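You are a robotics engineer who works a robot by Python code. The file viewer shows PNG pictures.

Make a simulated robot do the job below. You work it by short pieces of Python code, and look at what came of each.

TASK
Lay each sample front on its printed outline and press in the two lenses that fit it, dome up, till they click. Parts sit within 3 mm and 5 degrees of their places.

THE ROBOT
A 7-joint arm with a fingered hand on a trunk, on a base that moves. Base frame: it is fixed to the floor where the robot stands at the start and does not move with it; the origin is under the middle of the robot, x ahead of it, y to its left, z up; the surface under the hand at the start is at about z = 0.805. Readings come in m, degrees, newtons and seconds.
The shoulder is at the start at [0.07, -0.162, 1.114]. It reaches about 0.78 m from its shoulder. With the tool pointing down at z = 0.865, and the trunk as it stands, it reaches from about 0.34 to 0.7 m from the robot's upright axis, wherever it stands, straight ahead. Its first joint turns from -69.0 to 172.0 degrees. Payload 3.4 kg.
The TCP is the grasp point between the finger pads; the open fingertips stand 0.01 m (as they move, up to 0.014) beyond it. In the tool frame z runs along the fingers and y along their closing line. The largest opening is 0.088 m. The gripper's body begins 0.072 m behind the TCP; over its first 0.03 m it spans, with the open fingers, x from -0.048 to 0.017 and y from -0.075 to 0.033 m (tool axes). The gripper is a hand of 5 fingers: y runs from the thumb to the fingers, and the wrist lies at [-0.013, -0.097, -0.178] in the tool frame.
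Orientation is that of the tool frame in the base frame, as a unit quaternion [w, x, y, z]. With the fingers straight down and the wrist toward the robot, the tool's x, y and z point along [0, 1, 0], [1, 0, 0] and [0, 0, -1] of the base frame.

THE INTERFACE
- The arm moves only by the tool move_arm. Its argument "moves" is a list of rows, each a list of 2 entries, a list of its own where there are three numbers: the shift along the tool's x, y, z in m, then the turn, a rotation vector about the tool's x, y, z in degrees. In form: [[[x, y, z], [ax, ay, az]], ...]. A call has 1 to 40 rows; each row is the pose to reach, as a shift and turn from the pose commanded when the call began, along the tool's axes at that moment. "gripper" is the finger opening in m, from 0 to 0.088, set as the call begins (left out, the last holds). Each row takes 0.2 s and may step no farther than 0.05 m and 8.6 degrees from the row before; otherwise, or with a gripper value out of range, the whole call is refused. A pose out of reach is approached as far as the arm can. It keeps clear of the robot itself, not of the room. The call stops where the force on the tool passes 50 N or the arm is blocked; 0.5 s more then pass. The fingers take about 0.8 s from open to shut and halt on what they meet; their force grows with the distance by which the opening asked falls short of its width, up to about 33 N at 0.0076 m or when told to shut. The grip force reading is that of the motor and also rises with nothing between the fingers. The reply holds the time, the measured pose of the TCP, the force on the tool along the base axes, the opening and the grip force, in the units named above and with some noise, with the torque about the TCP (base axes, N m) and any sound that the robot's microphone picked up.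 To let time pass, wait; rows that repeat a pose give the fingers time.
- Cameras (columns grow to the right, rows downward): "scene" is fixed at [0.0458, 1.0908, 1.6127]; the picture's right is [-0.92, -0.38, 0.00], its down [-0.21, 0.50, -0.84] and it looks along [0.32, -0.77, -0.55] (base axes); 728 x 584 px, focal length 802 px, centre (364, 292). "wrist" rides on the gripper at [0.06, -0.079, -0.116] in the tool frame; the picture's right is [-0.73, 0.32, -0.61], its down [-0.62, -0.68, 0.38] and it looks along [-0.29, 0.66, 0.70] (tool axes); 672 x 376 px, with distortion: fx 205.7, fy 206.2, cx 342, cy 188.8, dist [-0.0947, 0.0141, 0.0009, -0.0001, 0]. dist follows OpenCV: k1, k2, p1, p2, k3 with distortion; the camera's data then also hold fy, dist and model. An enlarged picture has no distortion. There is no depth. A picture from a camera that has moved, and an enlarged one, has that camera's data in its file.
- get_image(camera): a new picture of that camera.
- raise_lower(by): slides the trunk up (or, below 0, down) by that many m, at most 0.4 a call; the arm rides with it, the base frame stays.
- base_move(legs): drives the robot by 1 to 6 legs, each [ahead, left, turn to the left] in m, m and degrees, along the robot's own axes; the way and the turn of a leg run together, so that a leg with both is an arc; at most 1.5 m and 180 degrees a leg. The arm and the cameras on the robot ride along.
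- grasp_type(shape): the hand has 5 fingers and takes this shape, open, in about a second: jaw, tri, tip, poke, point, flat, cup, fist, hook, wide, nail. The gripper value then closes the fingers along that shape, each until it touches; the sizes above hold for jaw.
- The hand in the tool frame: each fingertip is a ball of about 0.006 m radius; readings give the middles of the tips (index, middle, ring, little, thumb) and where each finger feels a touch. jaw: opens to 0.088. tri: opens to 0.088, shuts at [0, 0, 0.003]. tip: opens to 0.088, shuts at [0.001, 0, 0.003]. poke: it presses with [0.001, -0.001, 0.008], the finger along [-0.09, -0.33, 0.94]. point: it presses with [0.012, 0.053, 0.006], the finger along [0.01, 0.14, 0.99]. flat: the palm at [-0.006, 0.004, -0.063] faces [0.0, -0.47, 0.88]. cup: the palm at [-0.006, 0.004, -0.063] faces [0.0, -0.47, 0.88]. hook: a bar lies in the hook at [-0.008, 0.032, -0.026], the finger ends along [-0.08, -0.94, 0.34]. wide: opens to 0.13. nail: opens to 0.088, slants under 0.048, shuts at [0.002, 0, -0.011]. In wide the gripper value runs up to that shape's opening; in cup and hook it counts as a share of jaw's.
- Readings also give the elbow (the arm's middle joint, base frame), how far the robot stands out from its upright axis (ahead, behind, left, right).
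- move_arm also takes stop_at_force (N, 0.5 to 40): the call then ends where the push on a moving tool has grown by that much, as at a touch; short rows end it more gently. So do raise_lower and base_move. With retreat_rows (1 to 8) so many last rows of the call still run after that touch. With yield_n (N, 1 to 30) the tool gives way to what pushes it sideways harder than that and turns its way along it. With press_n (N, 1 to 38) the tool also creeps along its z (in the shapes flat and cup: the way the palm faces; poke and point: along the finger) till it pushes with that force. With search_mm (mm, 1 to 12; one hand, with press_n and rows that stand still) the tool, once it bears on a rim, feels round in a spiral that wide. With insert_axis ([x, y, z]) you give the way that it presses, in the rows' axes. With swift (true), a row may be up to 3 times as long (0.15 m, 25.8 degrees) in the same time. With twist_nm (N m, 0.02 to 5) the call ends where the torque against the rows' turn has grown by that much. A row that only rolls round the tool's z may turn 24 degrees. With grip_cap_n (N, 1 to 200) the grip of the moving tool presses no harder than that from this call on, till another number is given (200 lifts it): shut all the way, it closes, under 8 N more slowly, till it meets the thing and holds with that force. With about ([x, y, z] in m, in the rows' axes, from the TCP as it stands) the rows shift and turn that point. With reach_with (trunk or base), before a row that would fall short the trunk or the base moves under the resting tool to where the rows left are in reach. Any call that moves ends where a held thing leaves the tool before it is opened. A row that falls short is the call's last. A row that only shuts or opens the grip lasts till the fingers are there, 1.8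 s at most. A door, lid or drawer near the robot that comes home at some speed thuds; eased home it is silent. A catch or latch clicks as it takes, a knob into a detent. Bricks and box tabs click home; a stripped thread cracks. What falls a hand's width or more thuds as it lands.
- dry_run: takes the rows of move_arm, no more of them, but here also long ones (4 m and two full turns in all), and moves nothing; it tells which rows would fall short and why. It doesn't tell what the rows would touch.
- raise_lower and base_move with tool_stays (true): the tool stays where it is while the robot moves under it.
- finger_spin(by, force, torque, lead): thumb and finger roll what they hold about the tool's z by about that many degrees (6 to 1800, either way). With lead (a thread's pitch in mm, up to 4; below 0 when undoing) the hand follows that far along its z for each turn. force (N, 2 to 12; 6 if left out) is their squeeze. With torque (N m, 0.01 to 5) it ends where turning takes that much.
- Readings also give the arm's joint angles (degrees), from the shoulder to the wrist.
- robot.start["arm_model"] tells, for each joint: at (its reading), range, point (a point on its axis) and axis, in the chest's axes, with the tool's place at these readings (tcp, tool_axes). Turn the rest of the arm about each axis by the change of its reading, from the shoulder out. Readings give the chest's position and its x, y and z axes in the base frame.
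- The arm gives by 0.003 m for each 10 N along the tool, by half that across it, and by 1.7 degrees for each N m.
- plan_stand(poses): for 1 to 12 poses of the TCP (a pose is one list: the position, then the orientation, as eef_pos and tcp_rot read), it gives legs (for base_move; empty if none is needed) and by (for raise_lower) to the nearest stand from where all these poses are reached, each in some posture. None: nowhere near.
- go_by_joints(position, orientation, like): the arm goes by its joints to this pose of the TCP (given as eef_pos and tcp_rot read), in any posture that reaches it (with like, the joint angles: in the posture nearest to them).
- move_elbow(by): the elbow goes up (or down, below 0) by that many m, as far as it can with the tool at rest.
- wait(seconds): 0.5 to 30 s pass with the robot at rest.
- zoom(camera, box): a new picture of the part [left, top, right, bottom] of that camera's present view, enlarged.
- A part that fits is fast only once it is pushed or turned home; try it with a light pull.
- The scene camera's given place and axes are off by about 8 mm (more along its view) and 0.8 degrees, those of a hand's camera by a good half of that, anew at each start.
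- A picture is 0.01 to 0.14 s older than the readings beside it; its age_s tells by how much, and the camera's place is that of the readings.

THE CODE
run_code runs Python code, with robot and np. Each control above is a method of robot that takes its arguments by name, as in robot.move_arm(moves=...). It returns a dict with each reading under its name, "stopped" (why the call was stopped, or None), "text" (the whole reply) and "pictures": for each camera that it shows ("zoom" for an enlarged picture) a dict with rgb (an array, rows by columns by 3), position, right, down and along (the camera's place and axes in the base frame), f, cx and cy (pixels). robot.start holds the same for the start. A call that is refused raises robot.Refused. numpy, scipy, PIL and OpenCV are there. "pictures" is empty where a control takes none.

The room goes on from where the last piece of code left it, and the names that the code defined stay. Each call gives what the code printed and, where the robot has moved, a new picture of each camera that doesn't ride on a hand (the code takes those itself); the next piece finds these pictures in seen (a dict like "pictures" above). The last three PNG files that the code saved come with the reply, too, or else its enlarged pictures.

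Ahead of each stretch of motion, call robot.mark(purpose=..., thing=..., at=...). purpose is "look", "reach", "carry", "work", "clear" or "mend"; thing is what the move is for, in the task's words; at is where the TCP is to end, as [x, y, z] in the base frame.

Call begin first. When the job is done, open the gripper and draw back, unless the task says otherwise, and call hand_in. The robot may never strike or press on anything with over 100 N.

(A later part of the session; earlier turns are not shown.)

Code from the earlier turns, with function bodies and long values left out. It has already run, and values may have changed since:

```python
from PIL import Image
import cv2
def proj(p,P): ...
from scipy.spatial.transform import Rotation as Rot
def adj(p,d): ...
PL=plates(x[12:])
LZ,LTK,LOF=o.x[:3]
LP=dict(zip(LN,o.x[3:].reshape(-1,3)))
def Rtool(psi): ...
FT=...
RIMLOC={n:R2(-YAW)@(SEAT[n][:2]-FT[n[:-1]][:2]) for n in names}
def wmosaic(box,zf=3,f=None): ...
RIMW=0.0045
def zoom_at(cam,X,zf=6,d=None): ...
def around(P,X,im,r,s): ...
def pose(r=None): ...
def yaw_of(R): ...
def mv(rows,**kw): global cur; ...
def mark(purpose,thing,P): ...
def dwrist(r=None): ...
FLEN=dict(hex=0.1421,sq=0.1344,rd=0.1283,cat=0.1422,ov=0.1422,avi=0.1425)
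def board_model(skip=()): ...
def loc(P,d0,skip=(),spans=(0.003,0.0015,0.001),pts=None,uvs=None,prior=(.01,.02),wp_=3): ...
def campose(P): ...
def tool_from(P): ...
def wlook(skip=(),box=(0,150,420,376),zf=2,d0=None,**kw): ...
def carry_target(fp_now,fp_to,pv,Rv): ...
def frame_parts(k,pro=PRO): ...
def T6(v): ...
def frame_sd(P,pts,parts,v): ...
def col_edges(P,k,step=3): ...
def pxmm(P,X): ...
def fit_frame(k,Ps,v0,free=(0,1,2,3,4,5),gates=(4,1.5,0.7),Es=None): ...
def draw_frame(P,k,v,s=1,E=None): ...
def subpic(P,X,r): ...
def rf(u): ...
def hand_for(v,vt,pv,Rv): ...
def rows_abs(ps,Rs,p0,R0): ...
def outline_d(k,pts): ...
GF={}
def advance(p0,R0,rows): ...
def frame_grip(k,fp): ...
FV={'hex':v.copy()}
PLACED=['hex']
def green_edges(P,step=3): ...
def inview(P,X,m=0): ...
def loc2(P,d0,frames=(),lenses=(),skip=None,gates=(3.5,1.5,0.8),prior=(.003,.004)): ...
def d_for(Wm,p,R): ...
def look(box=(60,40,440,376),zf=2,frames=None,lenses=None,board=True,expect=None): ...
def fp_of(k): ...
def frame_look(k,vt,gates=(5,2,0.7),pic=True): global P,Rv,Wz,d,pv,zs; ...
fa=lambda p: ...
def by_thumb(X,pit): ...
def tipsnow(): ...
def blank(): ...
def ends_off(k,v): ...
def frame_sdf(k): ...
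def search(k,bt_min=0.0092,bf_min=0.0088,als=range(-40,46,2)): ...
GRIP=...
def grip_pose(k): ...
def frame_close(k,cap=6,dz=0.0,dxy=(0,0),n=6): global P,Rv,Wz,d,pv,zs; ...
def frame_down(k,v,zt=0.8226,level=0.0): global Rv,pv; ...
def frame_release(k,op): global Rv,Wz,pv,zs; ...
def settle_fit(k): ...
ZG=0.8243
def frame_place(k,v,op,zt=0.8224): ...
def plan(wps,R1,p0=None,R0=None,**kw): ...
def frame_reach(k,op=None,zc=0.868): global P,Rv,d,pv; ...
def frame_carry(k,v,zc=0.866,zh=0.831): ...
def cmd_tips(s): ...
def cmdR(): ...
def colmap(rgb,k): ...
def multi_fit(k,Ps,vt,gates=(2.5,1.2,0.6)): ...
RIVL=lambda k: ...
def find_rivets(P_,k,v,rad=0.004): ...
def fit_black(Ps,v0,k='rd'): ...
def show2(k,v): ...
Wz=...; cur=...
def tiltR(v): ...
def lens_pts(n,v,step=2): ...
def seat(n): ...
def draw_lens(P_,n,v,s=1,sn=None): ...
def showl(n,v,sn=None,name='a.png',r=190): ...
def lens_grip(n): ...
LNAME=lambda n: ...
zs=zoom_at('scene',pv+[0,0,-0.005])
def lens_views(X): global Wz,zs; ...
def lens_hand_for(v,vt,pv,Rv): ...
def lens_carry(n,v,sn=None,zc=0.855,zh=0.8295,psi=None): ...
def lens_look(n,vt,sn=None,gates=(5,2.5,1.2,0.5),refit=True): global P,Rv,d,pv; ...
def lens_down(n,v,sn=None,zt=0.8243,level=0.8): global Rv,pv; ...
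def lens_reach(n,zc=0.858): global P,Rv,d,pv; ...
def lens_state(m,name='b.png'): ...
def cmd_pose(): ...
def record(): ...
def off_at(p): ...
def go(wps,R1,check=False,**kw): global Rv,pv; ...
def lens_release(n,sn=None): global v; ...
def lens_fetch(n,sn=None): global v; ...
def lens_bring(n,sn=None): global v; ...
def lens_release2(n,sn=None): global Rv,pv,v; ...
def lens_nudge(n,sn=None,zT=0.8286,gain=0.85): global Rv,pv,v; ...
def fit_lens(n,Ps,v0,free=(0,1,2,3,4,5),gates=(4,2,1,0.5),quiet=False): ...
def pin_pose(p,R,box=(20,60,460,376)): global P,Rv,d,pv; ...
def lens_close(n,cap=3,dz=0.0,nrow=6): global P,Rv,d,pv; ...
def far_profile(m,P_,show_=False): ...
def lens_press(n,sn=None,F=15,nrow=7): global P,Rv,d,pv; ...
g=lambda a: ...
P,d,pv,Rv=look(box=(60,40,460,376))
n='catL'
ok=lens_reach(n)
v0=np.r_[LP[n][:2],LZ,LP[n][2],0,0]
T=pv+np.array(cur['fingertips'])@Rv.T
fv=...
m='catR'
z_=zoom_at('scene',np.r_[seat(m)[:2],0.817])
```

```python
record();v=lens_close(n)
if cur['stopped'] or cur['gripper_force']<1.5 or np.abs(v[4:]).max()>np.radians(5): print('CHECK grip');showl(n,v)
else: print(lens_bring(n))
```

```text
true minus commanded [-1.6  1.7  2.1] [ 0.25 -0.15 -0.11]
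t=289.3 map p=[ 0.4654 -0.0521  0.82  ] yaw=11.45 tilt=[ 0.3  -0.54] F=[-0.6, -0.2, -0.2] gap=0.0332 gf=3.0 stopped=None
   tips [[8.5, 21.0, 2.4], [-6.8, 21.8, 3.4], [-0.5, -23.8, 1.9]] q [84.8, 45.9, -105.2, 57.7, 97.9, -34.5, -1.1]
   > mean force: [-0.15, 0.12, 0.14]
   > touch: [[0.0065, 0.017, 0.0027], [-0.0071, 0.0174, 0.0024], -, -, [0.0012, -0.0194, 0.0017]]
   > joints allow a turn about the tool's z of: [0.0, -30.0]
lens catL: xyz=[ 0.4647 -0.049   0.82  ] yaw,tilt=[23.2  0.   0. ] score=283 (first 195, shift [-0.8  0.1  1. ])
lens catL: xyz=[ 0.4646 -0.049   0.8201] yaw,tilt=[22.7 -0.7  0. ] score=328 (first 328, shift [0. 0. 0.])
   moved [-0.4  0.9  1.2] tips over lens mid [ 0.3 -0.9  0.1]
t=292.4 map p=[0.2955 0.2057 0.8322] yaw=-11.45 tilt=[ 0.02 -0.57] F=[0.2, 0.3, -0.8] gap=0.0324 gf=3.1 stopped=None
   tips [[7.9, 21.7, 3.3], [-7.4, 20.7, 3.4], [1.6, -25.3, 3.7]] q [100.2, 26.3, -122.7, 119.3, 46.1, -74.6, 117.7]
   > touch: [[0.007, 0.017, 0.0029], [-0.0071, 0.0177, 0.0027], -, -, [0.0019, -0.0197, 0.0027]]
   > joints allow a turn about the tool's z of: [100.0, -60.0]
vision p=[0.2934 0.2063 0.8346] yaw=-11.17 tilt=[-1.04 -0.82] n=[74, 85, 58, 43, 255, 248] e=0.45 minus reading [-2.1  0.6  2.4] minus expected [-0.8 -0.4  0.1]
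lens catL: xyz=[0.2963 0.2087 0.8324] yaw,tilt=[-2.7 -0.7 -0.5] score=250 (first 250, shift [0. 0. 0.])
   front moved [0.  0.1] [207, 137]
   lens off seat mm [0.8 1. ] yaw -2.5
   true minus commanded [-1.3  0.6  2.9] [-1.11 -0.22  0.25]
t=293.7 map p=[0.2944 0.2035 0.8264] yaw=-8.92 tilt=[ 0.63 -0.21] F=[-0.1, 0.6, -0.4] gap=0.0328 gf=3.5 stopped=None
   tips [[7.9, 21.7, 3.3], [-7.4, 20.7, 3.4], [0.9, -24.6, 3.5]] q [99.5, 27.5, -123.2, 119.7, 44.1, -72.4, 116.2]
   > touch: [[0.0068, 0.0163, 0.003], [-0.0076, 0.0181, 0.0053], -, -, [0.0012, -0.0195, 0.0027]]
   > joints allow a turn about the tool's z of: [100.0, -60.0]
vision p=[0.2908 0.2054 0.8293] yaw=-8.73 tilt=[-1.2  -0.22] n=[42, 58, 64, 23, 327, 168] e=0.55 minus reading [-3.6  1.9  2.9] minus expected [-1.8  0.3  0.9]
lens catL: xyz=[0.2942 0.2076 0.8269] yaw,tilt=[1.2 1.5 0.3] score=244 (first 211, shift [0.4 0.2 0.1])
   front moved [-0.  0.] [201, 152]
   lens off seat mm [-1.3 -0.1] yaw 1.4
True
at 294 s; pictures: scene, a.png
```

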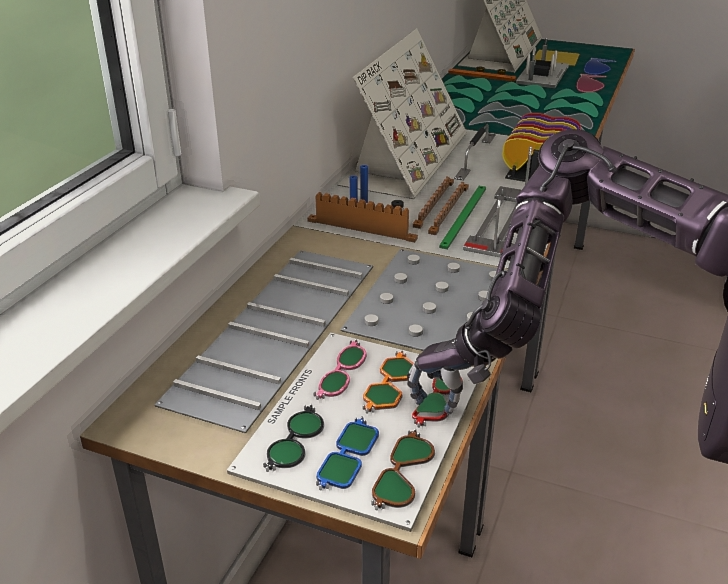

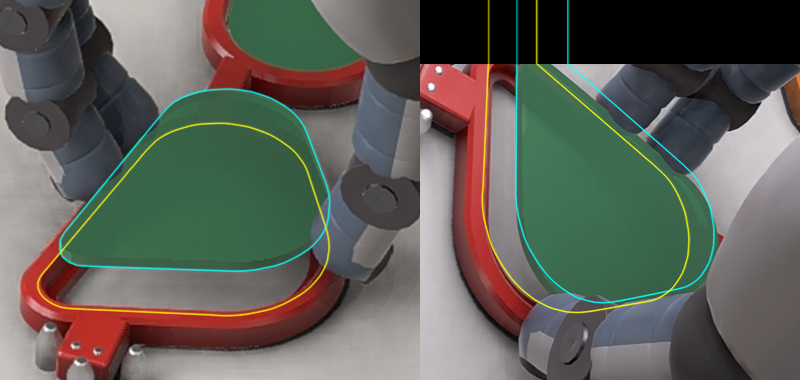

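```python
pe=pose()[0]+[-0.0012,0.0012,0.0026];Re=pose()[1]
P,d,pv,Rv=look(box=(20,20,460,376),expect=(pe,Re))
lens_views(v[:3]);vv=v.copy();vv[3]=seat(n)[2];vv[:2]=seat(n)[:2];vv[2]=0.826;vv[4:]=0
v=fit_lens(n,[zs,Wz],vv,gates=(3,1.5,0.8,0.5));s_=seat(n);print('   lens off seat mm',((v[:2]-s_[:2])*1000).round(1),'yaw',round(np.degrees(v[3]-s_[2]),1));showl(n,v,n)
```

```text
vision p=[0.291  0.2051 0.8299] yaw=-8.90 tilt=[ 0.73 -0.04] n=[79, 99, 38, 112, 202, 226, 481] e=0.41 minus reading [-3.4  1.6  3.5] minus expected [-2.2  0.4  0.9]
lens catL: xyz=[0.2947 0.2055 0.8249] yaw,tilt=[0.8 1.4 0.7] score=274 (first 274, shift [0. 0. 0.])
   lens off seat mm [-0.7 -2.2] yaw 1.0
at 294 s; pictures: a.png
```

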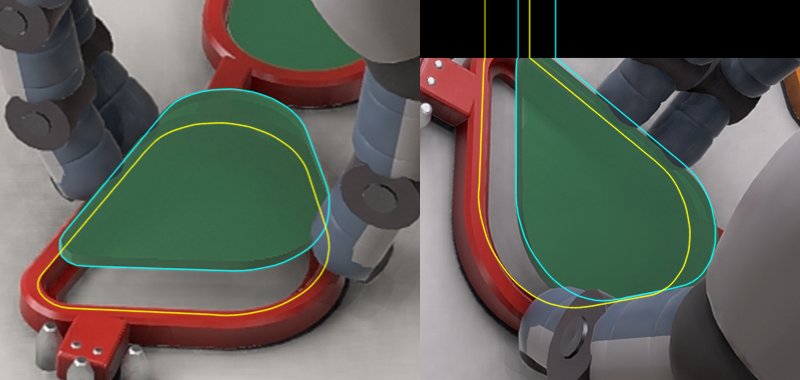

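```python
Wm=wmosaic([20,20,460,376],2)
res_=[]
for dp_ in ([0,0,0],[0.002,0,0],[0,0.002,0],[0.002,0.002,-0.001],[0.001,0.001,-0.0015]):
    d0=d_for(Wm,pe+dp_,Re)
    d_,n_,e_=loc2(Wm,d0,frames=list(FV),lenses=[],skip=tuple(PLACED),gates=(3,2,1.5,1.0,0.8,0.6))
    p_,R_=tool_from(adj(Wm,d_));print(p_.round(4),round(np.degrees(yaw_of(R_)),2),np.degrees(Rot.from_matrix(R_@Rtool(yaw_of(R_)).T).as_rotvec())[:2].round(2),n_,sum(n_),round(e_,2));res_.append((sum(n_),d_))
d=max(res_,key=lambda a:a[0])[1];P=adj(Wm,d);pv,Rv=tool_from(P)
Wz=adj(wmosaic([245,165,425,325],4),d)
v=fit_lens(n,[zs,Wz],vv,gates=(3,1.5,0.8,0.5));print('   lens off seat mm',((v[:2]-s_[:2])*1000).round(1),'yaw',round(np.degrees(v[3]-s_[2]),1));showl(n,v,n,r=260)
```

```text
[0.2934 0.2079 0.8296] -9.62 [0.16 0.11] [51, 105, 44, 101, 31, 320, 579] 1231 0.3
[0.2954 0.2075 0.8284] -9.54 [0.37 0.06] [50, 97, 31, 76, 53, 316, 575] 1198 0.4
[0.2934 0.208  0.8296] -9.62 [0.16 0.11] [51, 105, 44, 101, 30, 318, 579] 1228 0.3
[0.2934 0.208  0.8296] -9.62 [0.16 0.11] [51, 105, 44, 101, 31, 320, 577] 1229 0.3
[0.2934 0.208  0.8296] -9.62 [0.16 0.11] [51, 105, 44, 101, 31, 320, 578] 1230 0.3
lens catL: xyz=[0.2935 0.2096 0.8285] yaw,tilt=[0.9 2.1 0.9] score=344 (first 344, shift [0. 0. 0.])
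   lens off seat mm [-1.9  1.9] yaw 1.1
at 294 s; pictures: a.png
```

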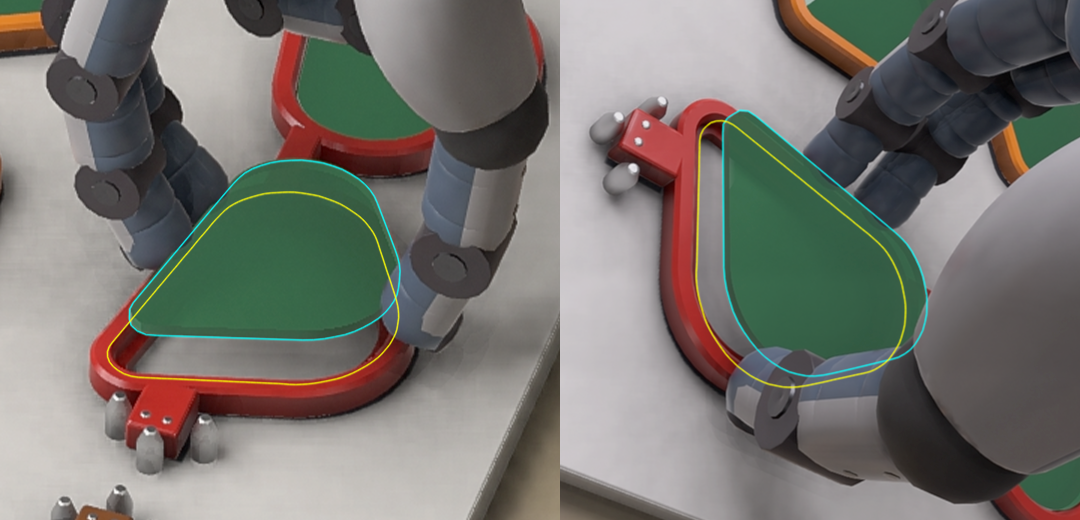

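```python
def refresh_fronts(ks=None):
    for k in (ks or FV):
        if k=='rd': continue
        Z=[zoom_at('scene',np.r_[seat(k+s)[:2],0.817]) for s in 'LR']
        fv,E=fit_frame(k,Z,FV[k],free=(0,1,3),gates=(2,1.2,0.6));print('    shift',((fv-FV[k])[:2]*1000).round(1),'off outline',((fv[:2]-FT[k][:2])*1000).round(1),round(np.degrees(fv[3]-FT[k][2]),2));FV[k]=fv
refresh_fronts()
Wm=wmosaic([20,20,460,376],3)
res_=[]
for dp_ in ([0,0,0],[0.002,0,0],[0,0.002,0],[0.002,0.002,-0.001],[0.001,0.001,-0.0015]):
    d0=d_for(Wm,pe+dp_,Re)
    d_,n_,e_=loc2(Wm,d0,frames=list(FV),lenses=[],skip=tuple(PLACED),gates=(3,2,1.5,1.0,0.8,0.6))
    p_,R_=tool_from(adj(Wm,d_));print(p_.round(4),round(np.degrees(yaw_of(R_)),2),np.degrees(Rot.from_matrix(R_@Rtool(yaw_of(R_)).T).as_rotvec())[:2].round(2),n_,sum(n_),round(e_,2));res_.append((sum(n_),d_))
d=max(res_,key=lambda a:a[0])[1];P=adj(Wm,d);pv,Rv=tool_from(P)
Q=dict(P)
for k in FV:
    if inview(P,FV[k][:3],60): Q['rgb']=draw_frame(Q,k,FV[k])
X,N=board_model(tuple(PLACED));im=Q['rgb'].copy()
for u in proj(P,X)[::3]:
    if np.all(np.abs(u)<3000): cv2.circle(im,tuple(int(round(a)) for a in u),1,(255,0,255),-1)
Image.fromarray((255*(im/255)**0.8).astype(np.uint8)).save('a.png')
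```

```text
hex: xyz=[0.3843 0.1703 0.813 ] yaw,roll,pitch=[-0.22  0.    0.  ] n=[438, 438] med=0.10mm
    shift [-0. -0.] off outline [ 0.5 -0.2] -0.04
ov: xyz=[0.4652 0.1711 0.813 ] yaw,roll,pitch=[0.31 0.   0.  ] n=[433, 428] med=0.09mm
    shift [0.3 0.1] off outline [-0.2  0.9] 0.48
cat: xyz=[0.3029 0.1718 0.813 ] yaw,roll,pitch=[-0.2  0.   0. ] n=[203, 208] med=0.09mm
    shift [ 0.1 -0.2] off outline [0.6 1. ] -0.02
sq: xyz=[0.3838 0.3399 0.813 ] yaw,roll,pitch=[0.15 0.   0.  ] n=[418, 410] med=0.10mm
    shift [ 0.4 -0.1] off outline [-0.5  0.4] 0.33
avi: xyz=[0.3029 0.3402 0.813 ] yaw,roll,pitch=[0.17 0.   0.  ] n=[382, 369] med=0.13mm
    shift [ 1.  -0.1] off outline [0.1 0.5] 0.35
[0.2924 0.2054 0.8292] -8.97 [ 0.46 -0.14] [128, 152, 90, 87, 357, 328, 716] 1858 0.39
[0.2936 0.2067 0.8295] -9.34 [0.41 0.11] [99, 170, 86, 145, 80, 464, 715] 1759 0.33
[0.2936 0.2068 0.8295] -9.35 [0.4 0.1] [100, 170, 72, 139, 88, 438, 715] 1722 0.32
[0.2936 0.2068 0.8295] -9.35 [0.4 0.1] [100, 170, 76, 138, 89, 454, 715] 1742 0.33
[0.2924 0.2054 0.8292] -8.97 [ 0.46 -0.15] [128, 153, 88, 87, 357, 336, 716] 1865 0.39
at 294 s; pictures: a.png
```

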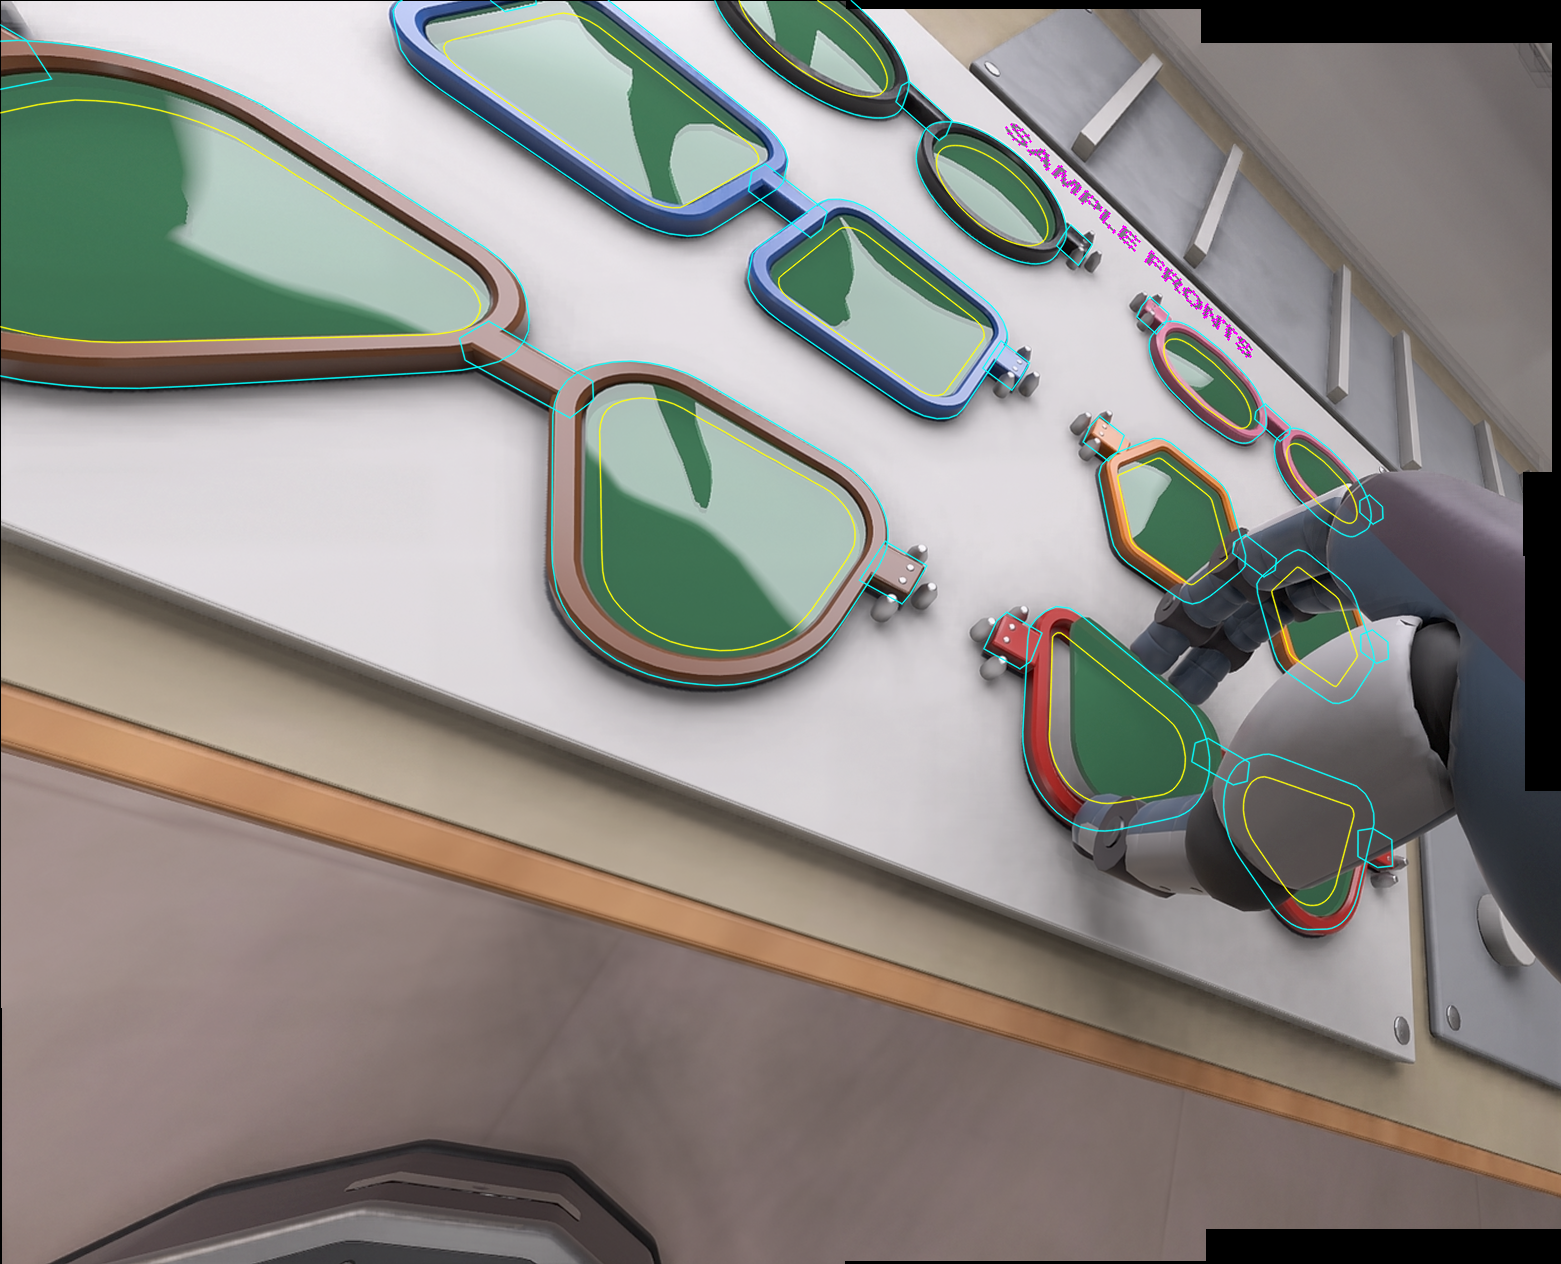

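```python
for fr in (['cat','hex','ov','sq'],['cat','hex','ov','sq','avi']):
  for dp_ in ([0,0,0],[0.001,0.001,-0.001]):
    d_,n_,e_=loc2(Wm,d_for(Wm,pe+dp_,Re),frames=fr,lenses=[],skip=tuple(PLACED),gates=(4,3,2,1.5,1.0,0.8))
    p_,R_=tool_from(adj(Wm,d_));print(fr,p_.round(4),round(np.degrees(yaw_of(R_)),2),np.degrees(Rot.from_matrix(R_@Rtool(yaw_of(R_)).T).as_rotvec())[:2].round(2),n_,round(e_,2))
    Wz=adj(wmosaic([245,165,425,325],4),d_);v=fit_lens(n,[zs,Wz],vv,gates=(3,1.5,0.8,0.5));s_=seat(n);print('   lens off seat mm',((v[:2]-s_[:2])*1000).round(1),'yaw',round(np.degrees(v[3]-s_[2]),1),'below TCP',round((p_[2]-v[2])*1000,1))
    if len(fr)==4: keep=(d_,v.copy(),Wz)
d,v,Wz=keep;P=adj(Wm,d);pv,Rv=tool_from(P);showl(n,v,n,r=260)
```

```text
['cat', 'hex', 'ov', 'sq'] [0.2931 0.2054 0.8286] -8.96 [ 0.41 -0.24] [145, 136, 177, 369, 715] 0.34
lens catL: xyz=[0.2944 0.2063 0.8257] yaw,tilt=[1.1 1.6 0.3] score=361 (first 361, shift [0. 0. 0.])
   lens off seat mm [-1.  -1.1] yaw 1.3 below TCP 2.9
['cat', 'hex', 'ov', 'sq'] [0.2931 0.2054 0.8286] -8.97 [ 0.41 -0.24] [145, 136, 177, 369, 715] 0.34
lens catL: xyz=[0.2944 0.2063 0.8257] yaw,tilt=[1.1 1.6 0.3] score=361 (first 361, shift [0. 0. 0.])
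   lens off seat mm [-1.  -1.1] yaw 1.3 below TCP 2.9
['cat', 'hex', 'ov', 'sq', 'avi'] [0.2924 0.2054 0.8292] -8.96 [ 0.44 -0.14] [113, 137, 175, 390, 435, 717] 0.44
lens catL: xyz=[0.2945 0.2059 0.8253] yaw,tilt=[1.3 1.5 0.3] score=340 (first 340, shift [0. 0. 0.])
   lens off seat mm [-0.9 -1.5] yaw 1.5 below TCP 3.9
['cat', 'hex', 'ov', 'sq', 'avi'] [0.2924 0.2054 0.8292] -8.96 [ 0.44 -0.14] [114, 137, 175, 390, 436, 717] 0.44
lens catL: xyz=[0.2945 0.2059 0.8253] yaw,tilt=[1.3 1.5 0.3] score=340 (first 340, shift [0. 0. 0.])
   lens off seat mm [-0.9 -1.5] yaw 1.5 below TCP 3.9
at 294 s; pictures: a.png
```

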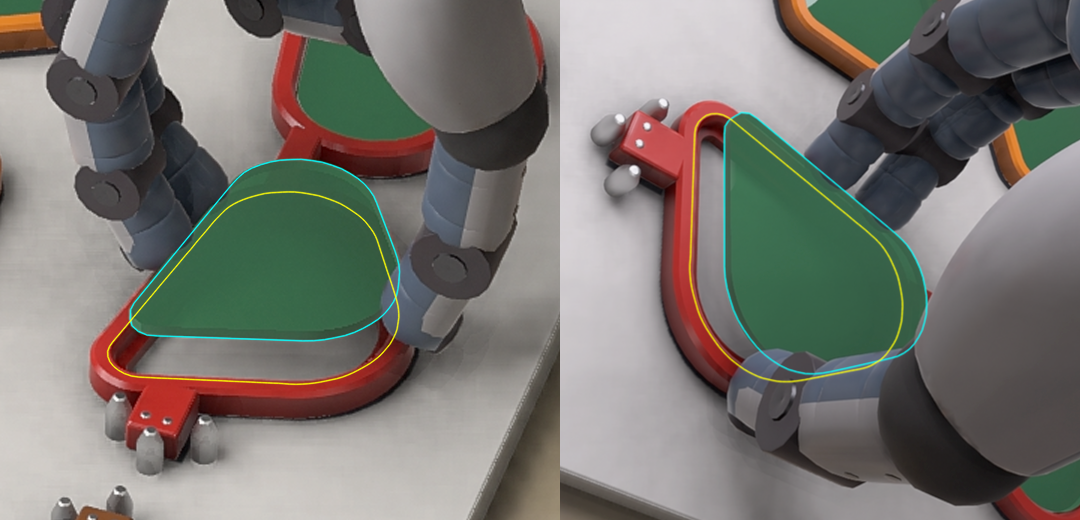

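```python
_look0=look
def look(box=(60,40,440,376),zf=2,frames=None,lenses=None,board=True,expect=None):
    return _look0(box,zf,[k for k in FV if k not in ('avi','rd')] if frames is None else frames,lenses,board,expect)
lens_nudge(n,zT=0.8288,gain=0.8)
```

```text
t=294.2 map p=[0.295  0.2055 0.8256] yaw=-9.82 tilt=[ 0.63 -0.22] F=[-0.7, -0.7, 0.7] gap=0.0328 gf=2.8 stopped=None
   tips [[7.9, 21.7, 3.3], [-7.4, 20.7, 3.4], [0.9, -24.6, 3.5]] q [99.2, 27.0, -122.9, 119.2, 44.6, -73.0, 116.9]
   > touch: [[0.0074, 0.0165, 0.0029], [-0.0092, 0.0185, 0.006], -, -, [0.0013, -0.02, 0.0024]]
   > joints allow a turn about the tool's z of: [100.0, -60.0]
vision p=[0.2944 0.2068 0.8284] yaw=-9.96 tilt=[ 0.52 -0.24] n=[82, 116, 64, 95, 276] e=0.30 minus reading [-0.6  1.3  2.8] minus expected [ 0.4  0.5 -0.4]
lens catL: xyz=[0.2954 0.2079 0.8258] yaw,tilt=[-0.   1.4  0.2] score=353 (first 353, shift [0. 0. 0.])
   front moved [-0.1  0.1] [205, 226]
   lens off seat mm [-0.   0.4] yaw 0.2
at 294 s; pictures: scene, a.png
```

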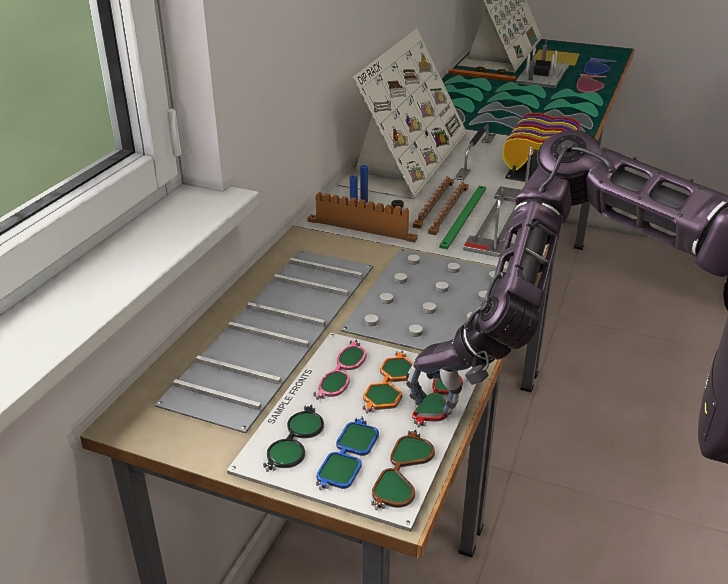

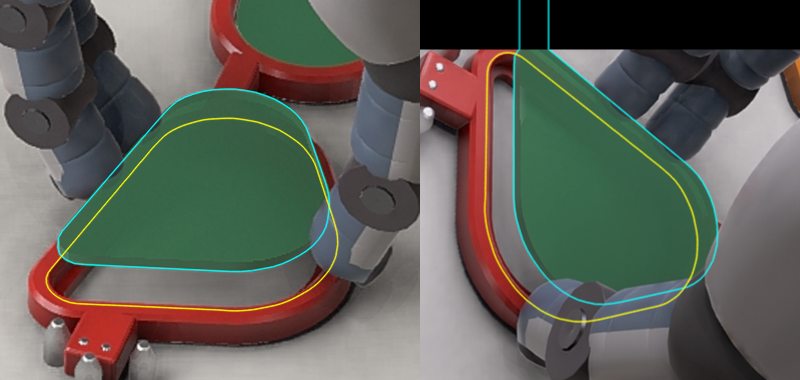

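```python
v=lens_release(n)
print([(a,float(b)) for a,b in far_profile(n,zs)]);print([(a,float(b)) for a,b in far_profile(n,Wz)])
```

```text
t=295.5 map p=[0.2949 0.2054 0.8252] yaw=-9.82 tilt=[ 0.63 -0.22] F=[0.3, 0.2, 0.6] gap=0.0478 gf=0.1 stopped=None
   tips [[7.7, 29.8, 2.5], [-6.6, 30.6, 3.0], [0.6, -31.1, 2.9]] q [99.2, 27.0, -122.9, 119.2, 44.6, -73.0, 116.9]
   > mean force: [-0.02, -0.15, 0.29]
   > joints allow a turn about the tool's z of: [100.0, -60.0]
lens catL: xyz=[0.2947 0.2081 0.8187] yaw,tilt=[ 0.5  0.8 -0.3] score=377 (first 377, shift [0. 0. 0.])
   lens off seat mm [-0.7  0.6] yaw 0.7
[(-101, 7.0), (-93, 6.9), (-85, 6.8), (-77, 6.9), (-69, 6.7), (-61, 6.9)]
[(49, 6.0), (-93, 7.1), (-85, 7.1), (-77, 6.8), (-69, 6.6), (-61, 6.5), (-54, 6.5), (-46, 6.6), (-36, 6.4), (-24, 6.6), (-10, 6.6), (3, 6.6), (15, 6.7), (25, 6.6), (33, 6.7), (40, 6.7), (45, 6.9)]
at 296 s; pictures: scene, a.png
```

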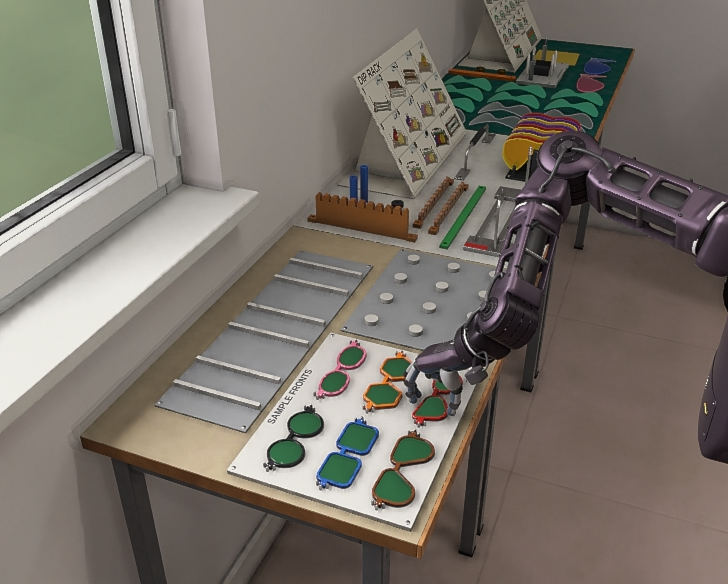

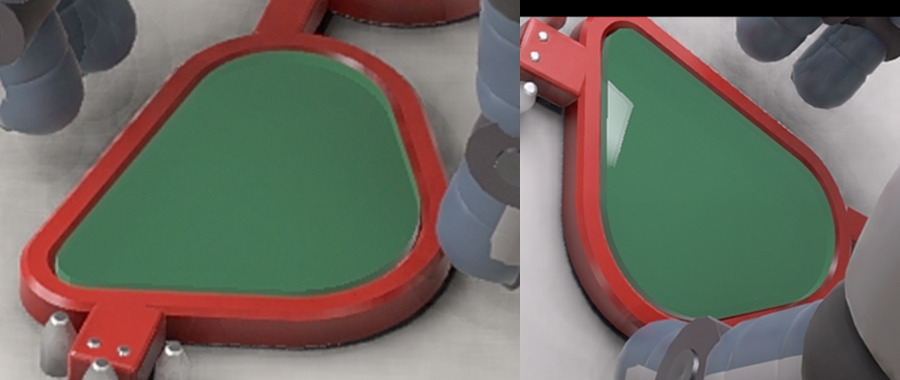

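```python
ok=lens_press(n);lens_state(n)
print('GRIP',GRIP);print('GF',GF);print('ZG',ZG,'RIMW',RIMW,'FLEN',FLEN,'RIMLOC',RIMLOC);print(PL)
```

```text
t=296.9 map p=[0.2957 0.2067 0.8296] yaw=-9.98 tilt=[ 0.13 -0.34] F=[-0.2, 0.1, 0.5] gap=0.0128 gf=0.0 stopped=None
   tips [[7.8, 11.1, 3.7], [-8.0, 11.8, 3.7], [0.2, -15.0, 3.1]] q [100.7, 26.3, -123.8, 119.2, 45.6, -72.7, 117.2]
   > joints allow a turn about the tool's z of: [100.0, -60.0]
t=299.1 map p=[0.2947 0.2065 0.8258] yaw=-9.66 tilt=[ 0.3  -0.35] F=[-2.7, 0.7, 13.9] gap=0.0026 gf=3.9 stopped=None
   tips [[6.5, 4.9, 2.5], [-6.9, 6.0, 3.6], [-0.1, -6.6, 2.4]] q [99.9, 26.4, -123.7, 118.8, 45.0, -72.5, 117.1]
   > mean force: [-0.59, -0.45, 12.17]
   > touch: [[0.0049, 0.0059, 0.0087], -, -, -, [0.0022, -0.009, 0.0104]]
   > joints allow a turn about the tool's z of: [100.0, -60.0]
   > heard: snap
SNAPPED ['rdR', 'rdL', 'sqL', 'sqR', 'aviL', 'aviR', 'ovL', 'ovR', 'catR', 'catL']
GRIP {'avi': (0.0, array([0.004, 0.   ]), 0.015), 'sq': (2.0, array([-0.0095, -0.019 ]), 0.05), 'rd': (31.0, array([-0.00944902, -0.03183559]), 0.053), 'cat': (36.0, array([-0.01136579, -0.0315708 ]), np.float64(0.04824999999999973))}
GF {'rd': (np.float64(-0.00275), np.float64(0.017499999999999998)), 'ov': (np.float64(-0.0034500000000000004), np.float64(0.013700000000000004)), 'sq': (np.float64(-0.004899999999999999), np.float64(0.036000000000000004)), 'hex': (np.float64(-0.0029499999999999995), np.float64(0.010499999999999999)), 'avi': (np.float64(0.0040999999999999995), np.float64(0.015199999999999998)), 'cat': (np.float64(-0.0019000000000000004), np.float64(0.012199999999999999))}
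ZG 0.8243 RIMW 0.0045 FLEN {'hex': 0.1421, 'sq': 0.1344, 'rd': 0.1283, 'cat': 0.1422, 'ov': 0.1422, 'avi': 0.1425} RIMLOC {'catR': array([-0.00756975, -0.03572016]), 'catL': array([-0.00758942,  0.03567359]), 'aviR': array([-0.00877652, -0.03808986]), 'aviL': array([-0.00877633,  0.03803594]), 'sqR': array([-0.00937943, -0.03332462]), 'sqL': array([-0.00937722,  0.03326701]), 'hexR': array([-0.00933131, -0.03533487]), 'hexL': array([-0.00933722,  0.03527753]), 'ovR': array([-0.00943547, -0.0353321 ]), 'ovL': array([-0.00945374,  0.03527408]), 'rdR': array([-0.00944902, -0.03183559]), 'rdL': array([-0.00944958,  0.03177754])}
{'b1': array([0.51224876, 0.42173661, 0.81249888]), 'b2': array([0.51122246, 0.08766561, 0.81249888]), 'b3': array([0.25692961, 0.08844682, 0.81249888]), 'b4': array([0.25795591, 0.42251782, 0.81249888]), 'r1': array([0.54082073, 0.34210899, 0.80954762]), 'r2': array([0.68580029, 0.3416636 , 0.80954762]), 'r3': array([ 0.53930622, -0.15087732,  0.80954762]), 't1': array([0.5012432 , 0.05596918, 0.80954762]), 't2': array([ 0.50035743, -0.23235774,  0.80954762]), 't3': array([ 0.2658446 , -0.2316373 ,  0.80954762]), 't4': array([0.26673037, 0.05668963, 0.80954762])}
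at 299 s; pictures: scene, b.png
```

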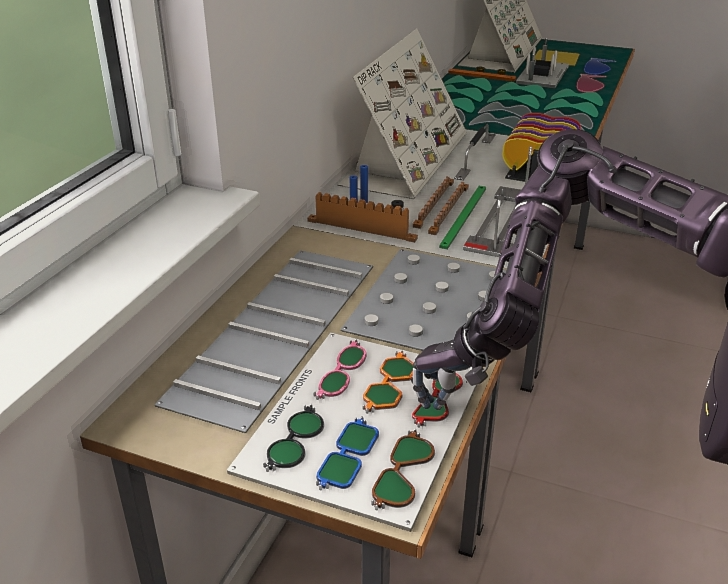

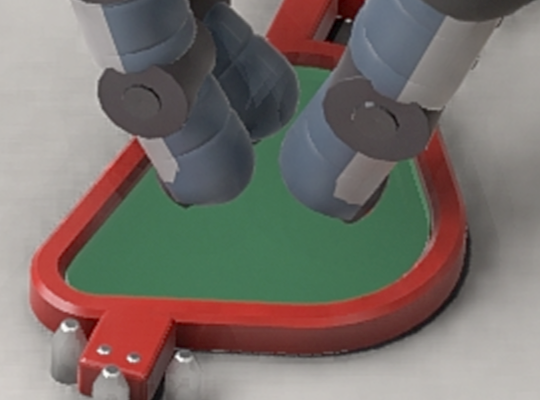

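```python
ZS_catL=zs
n='hexL';s_=seat(n)
mark('mend',LNAME(n),[s_[0],s_[1],0.84])
R1=Rtool(s_[2])
go([[pv[0],pv[1],0.853],[s_[0],s_[1],0.853]],R1,check=True,v0=0.010,acc=0.011,v1=0.004,rad=0.02,rot=(0.1,0.9))
cur=robot.grasp_type(shape='nail');print(cur['text'])
m='catL';refresh_fronts(['cat']);z_=zoom_at('scene',np.r_[seat(m)[:2],0.817]);print(m,'after',[(a,float(b)) for a,b in far_profile(m,z_)])
fvk=FV['cat'].copy();FV['cat'],E=fit_frame('cat',[ZS_catL],fvk,free=(0,1,3),gates=(2,1.2,0.6));print(m,'before',[(a,float(b)) for a,b in far_profile(m,ZS_catL)]);FV['cat']=fvk
blank()
```

```text
t=300.1 map p=[0.2958 0.2065 0.8322] yaw=-9.41 tilt=[ 0.16 -0.01] F=[0.3, -0.4, 0.1] gap=0.0017 gf=0.1 stopped=stopped in row 3: the held thing left the tool; the commanded pose is now the measured one
   tips [[8.1, 7.5, 5.0], [-6.8, 6.9, 4.3], [-0.2, -7.8, 2.1]] q [100.5, 27.0, -122.6, 119.1, 46.2, -72.9, 115.5]
   > joints allow a turn about the tool's z of: [100.0, -60.0]
   > stopped in row 3: the held thing left the tool; the commanded pose is now the measured one
clock: 301.0
eef_pos: [0.2973, 0.2091, 0.8306]
tcp_rot: [-0.001, 0.763, 0.647, 0.001]
ft_force: [0.4, 0.0, 0.2]
torque: [0.02, 0.01, -0.04]
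finger_gap: 0.0803
gripper_force: 0.1
shape: nail
fingertips: [[0.0009, 0.047, 0.0028], [-0.0071, -0.0042, -0.0382], [-0.0213, -0.0064, -0.0469], [-0.0307, -0.0075, -0.052], [0.0003, -0.0485, 0.0025]]
joint angles: [100.5, 27.0, -122.6, 119.1, 46.2, -72.9, 115.4]
elbow: [0.1717, -0.0158, 1.1385]
trunk travel left (down, up): [-0.586, 0.354]
robot x, y, heading: [-0.1798, 0.2667, -0.4]
stands out: [0.533, 0.261, 0.261, 0.352]
chest position: [-0.1785, 0.2659, 1.0997]
chest axes: [[1.0, -0.0061, -0.0009], [0.0061, 1.0, 0.0012], [0.0009, -0.0012, 1.0]]
cat: xyz=[0.3029 0.1717 0.813 ] yaw,roll,pitch=[-0.16  0.    0.  ] n=[279, 282] med=0.10mm
    shift [ 0.1 -0.1] off outline [0.6 1. ] 0.01
catL after [(-101, 5.6), (-93, 5.3), (-85, 5.3), (-77, 5.3), (-69, 5.5), (-61, 5.4)]
cat: xyz=[0.3029 0.1718 0.813 ] yaw,roll,pitch=[-0.16  0.    0.  ] n=[276] med=0.10mm
catL before [(-101, 6.9), (-93, 6.8), (-85, 6.7), (-77, 6.8), (-69, 6.6), (-61, 6.8)]
at 303 s; pictures: scene, n.png
```

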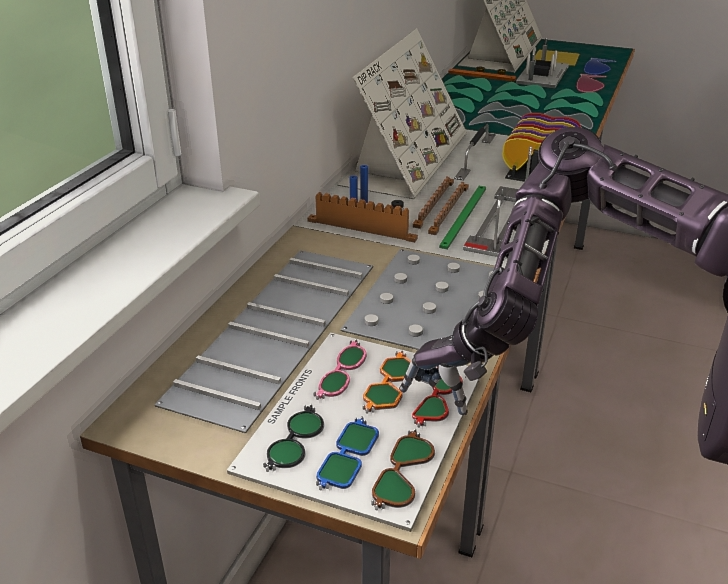

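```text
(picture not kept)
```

```python
pv=pose()[0]+[-0.001,0.0012,0.0026];Rv=pose()[1]
mark('mend',LNAME(n),[s_[0],s_[1],0.836])
go([[pv[0],pv[1],0.848],[s_[0],s_[1],0.848],[s_[0],s_[1],0.836]],R1,check=True,v0=0.008,acc=0.011,v1=0.003,rad=0.015,rot=(0.1,0.85),gripper=0.048)
print(cur['fingertips'],cur['finger_gap'])
P,d,pv,Rv=look(box=(60,60,460,376),expect=(pv,Rv));lens_views(np.r_[s_[:2],0.822])
T=pv+np.array(cur['fingertips'])@Rv.T;print(T[[0,4]])
g=lambda a:(255*(a/255)**0.7).astype(np.uint8)
Image.fromarray(g(around(zs,np.r_[s_[:2],0.828],cv2.resize(zs['rgb'],None,fx=2.5,fy=2.5,interpolation=cv2.INTER_CUBIC),450,2.5))).save('a.png');Image.fromarray(g(Wz['rgb'])).save('b.png')
```

```text
t=306.5 map p=[0.3773 0.2047 0.8332] yaw=-0.08 tilt=[-0.24 -0.08] F=[0.1, -0.2, -0.4] gap=0.0404 gf=0.1 stopped=None
   tips [[-0.6, 26.5, -10.7], [-7.1, -3.8, -41.1], [-0.1, -27.5, -10.5]] q [99.9, 25.7, -122.4, 100.2, 51.3, -56.0, 93.9]
   > joints allow a turn about the tool's z of: [90.0, -40.0]
[[-0.0006, 0.0265, -0.0107], [-0.0071, -0.0038, -0.0411], [-0.0206, -0.0055, -0.0475], [-0.0313, -0.0075, -0.0534], [-0.0001, -0.0275, -0.0105]] 0.0404
vision p=[0.3753 0.2064 0.8364] yaw=-0.33 tilt=[-0.41  0.12] n=[147, 75, 198, 266, 715] e=0.27 minus reading [-2.   1.7  3.3] minus expected [0.2 0.8 0.4]
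[[0.40183698 0.20569682 0.84708906]
 [0.34784051 0.20651012 0.84699163]]
at 307 s; pictures: scene, a.png, b.png
```

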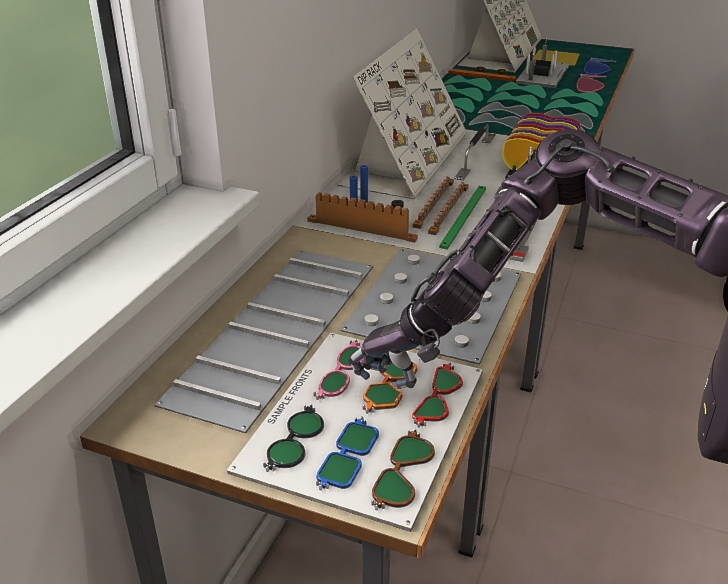

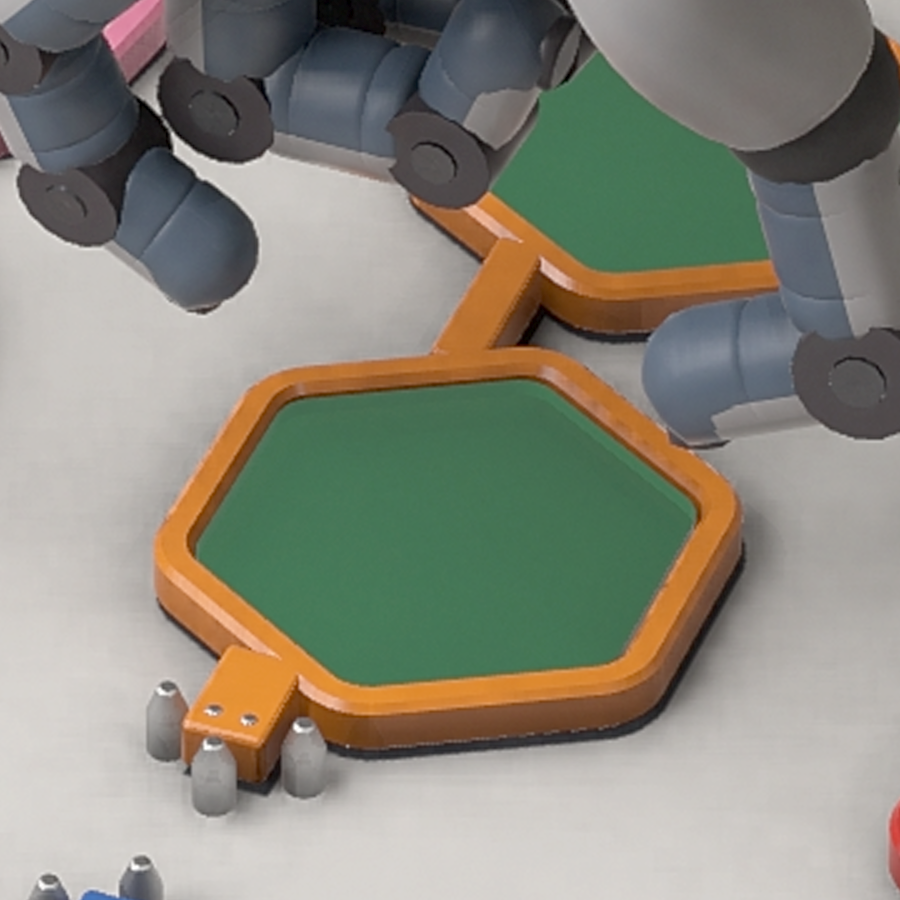

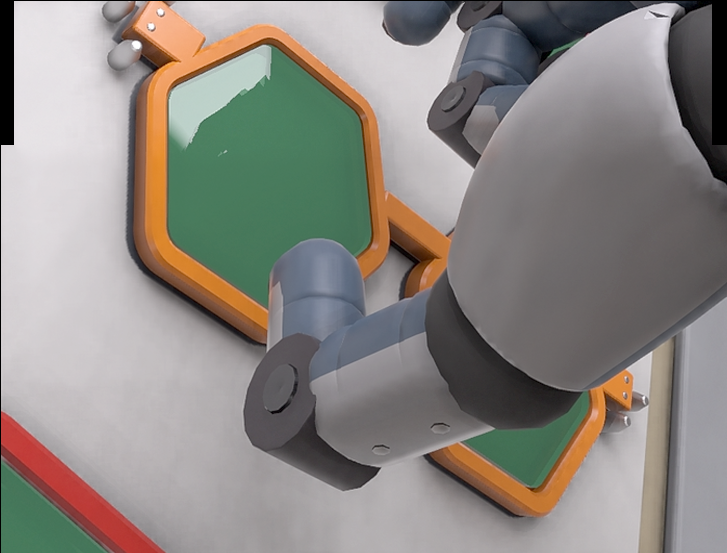

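```python
T=pv+np.array(cur['fingertips'])@Rv.T
ims=[]
for i in (0,4):
    z_=zoom_at('scene',T[i]);s=5;im=cv2.resize(z_['rgb'],None,fx=s,fy=s,interpolation=cv2.INTER_CUBIC);im=g(im).copy()
    for dx in range(-8,9,2):
        for dz in range(-10,7,2):
            u=(proj(z_,T[i]+[dx*1e-3,0,dz*1e-3])+0.5)*s-0.5
            cv2.circle(im,(int(round(u[0])),int(round(u[1]))),3 if (dx==0 and dz==0) else 1,(255,255,0) if dx==0 or dz==0 else (0,255,255),-1)
    ims.append(around(z_,T[i],im,300,s))
Image.fromarray(np.hstack(ims)).save('a.png')
ims=[]
for i in (0,4):
    z_=zoom_at('wrist',T[i],zf=8,d=d);ims.append(g(z_['rgb']))
Image.fromarray(np.hstack(ims)).save('b.png')
```

```text
at 307 s; pictures: a.png, b.png
```

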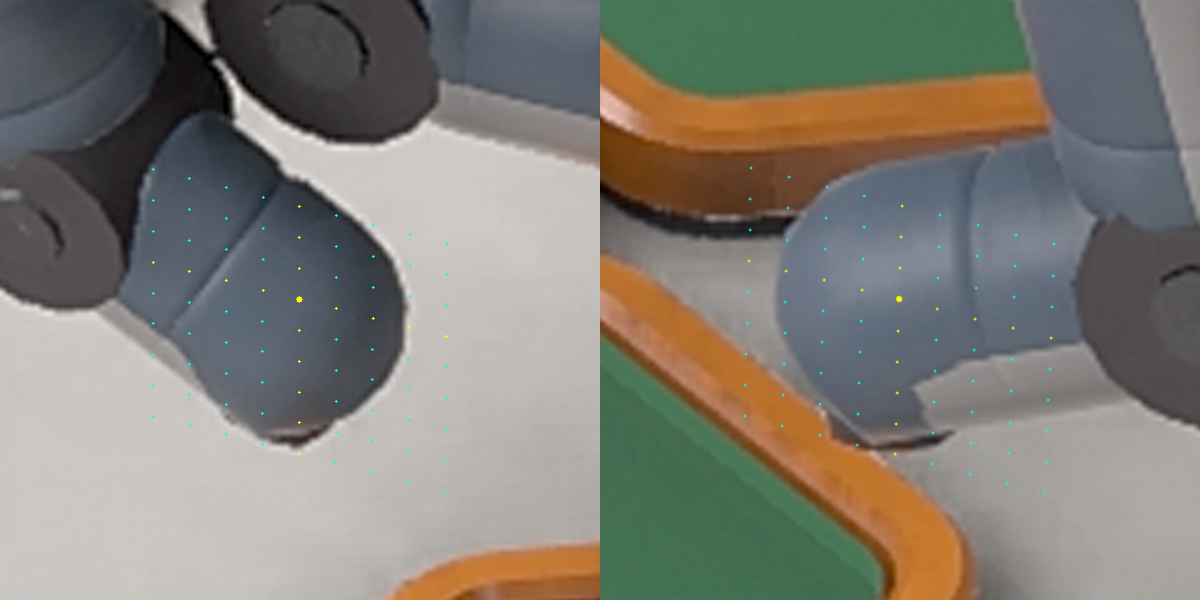

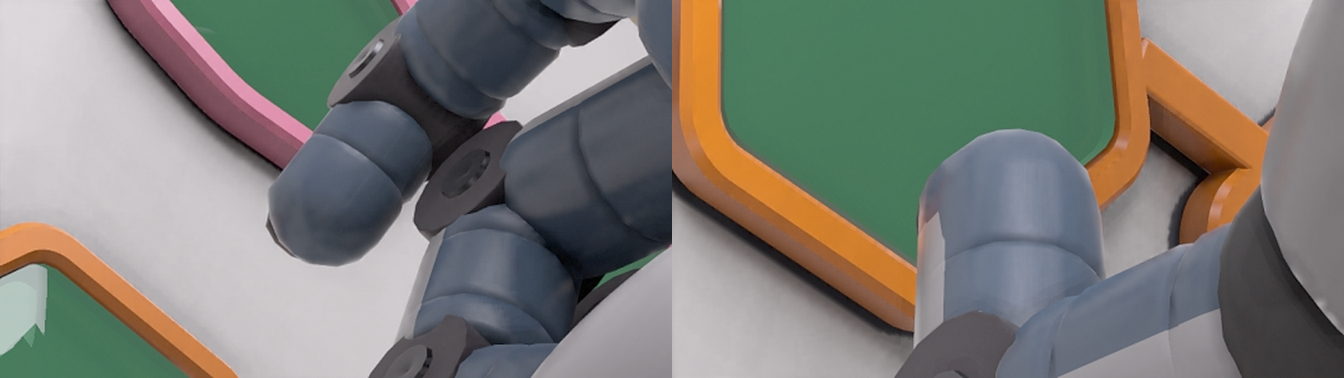

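```python
mark('mend',LNAME(n),[s_[0],s_[1],0.8145])
tg=np.array([s_[0]+0.0004,s_[1]+0.0002,0.8172]);R1=Rtool(s_[2])
rows=rows_abs([tg+[0,0,0.011],tg+[0,0,0.004],tg+[0,0,0.001],tg],[R1]*4,pv,Rv);mv(rows);pv,Rv=advance(pv,Rv,rows)
P,d,pv,Rv=look(box=(60,60,460,376),expect=(pv,Rv))
def nail_view(X,name='a.png'):
    z_=zoom_at('scene',X);Image.fromarray(g(around(z_,X,cv2.resize(z_['rgb'],None,fx=3,fy=3,interpolation=cv2.INTER_CUBIC),540,3)[230:-200])).save(name)
T=pv+np.array(cur['fingertips'])@Rv.T;print(((T[[0,4]]-np.r_[s_[:2],0.818])*1000).round(1))
nail_view(np.r_[s_[:2],0.82])
```

```text
t=307.9 map p=[0.3764 0.2045 0.8136] yaw=0.00 tilt=[ 0.49 -0.16] F=[-0.3, -0.5, -0.4] gap=0.0484 gf=0.0 stopped=None
   tips [[0.1, 29.7, -10.0], [-7.2, -2.7, -38.9], [-0.1, -31.0, -10.6]] q [98.3, 25.4, -124.0, 99.2, 48.5, -53.8, 96.3]
   > joints allow a turn about the tool's z of: [90.0, -40.0]
vision p=[0.3759 0.2049 0.8163] yaw=-0.35 tilt=[ 0.34 -0.11] n=[161, 76, 188, 259, 715] e=0.27 minus reading [-0.5  0.4  2.8] minus expected [ 0.4 -0.9 -0.9]
[[ 30.5  -0.9   8.4]
 [-30.2  -0.7   8.9]]
at 308 s; pictures: scene, a.png
```

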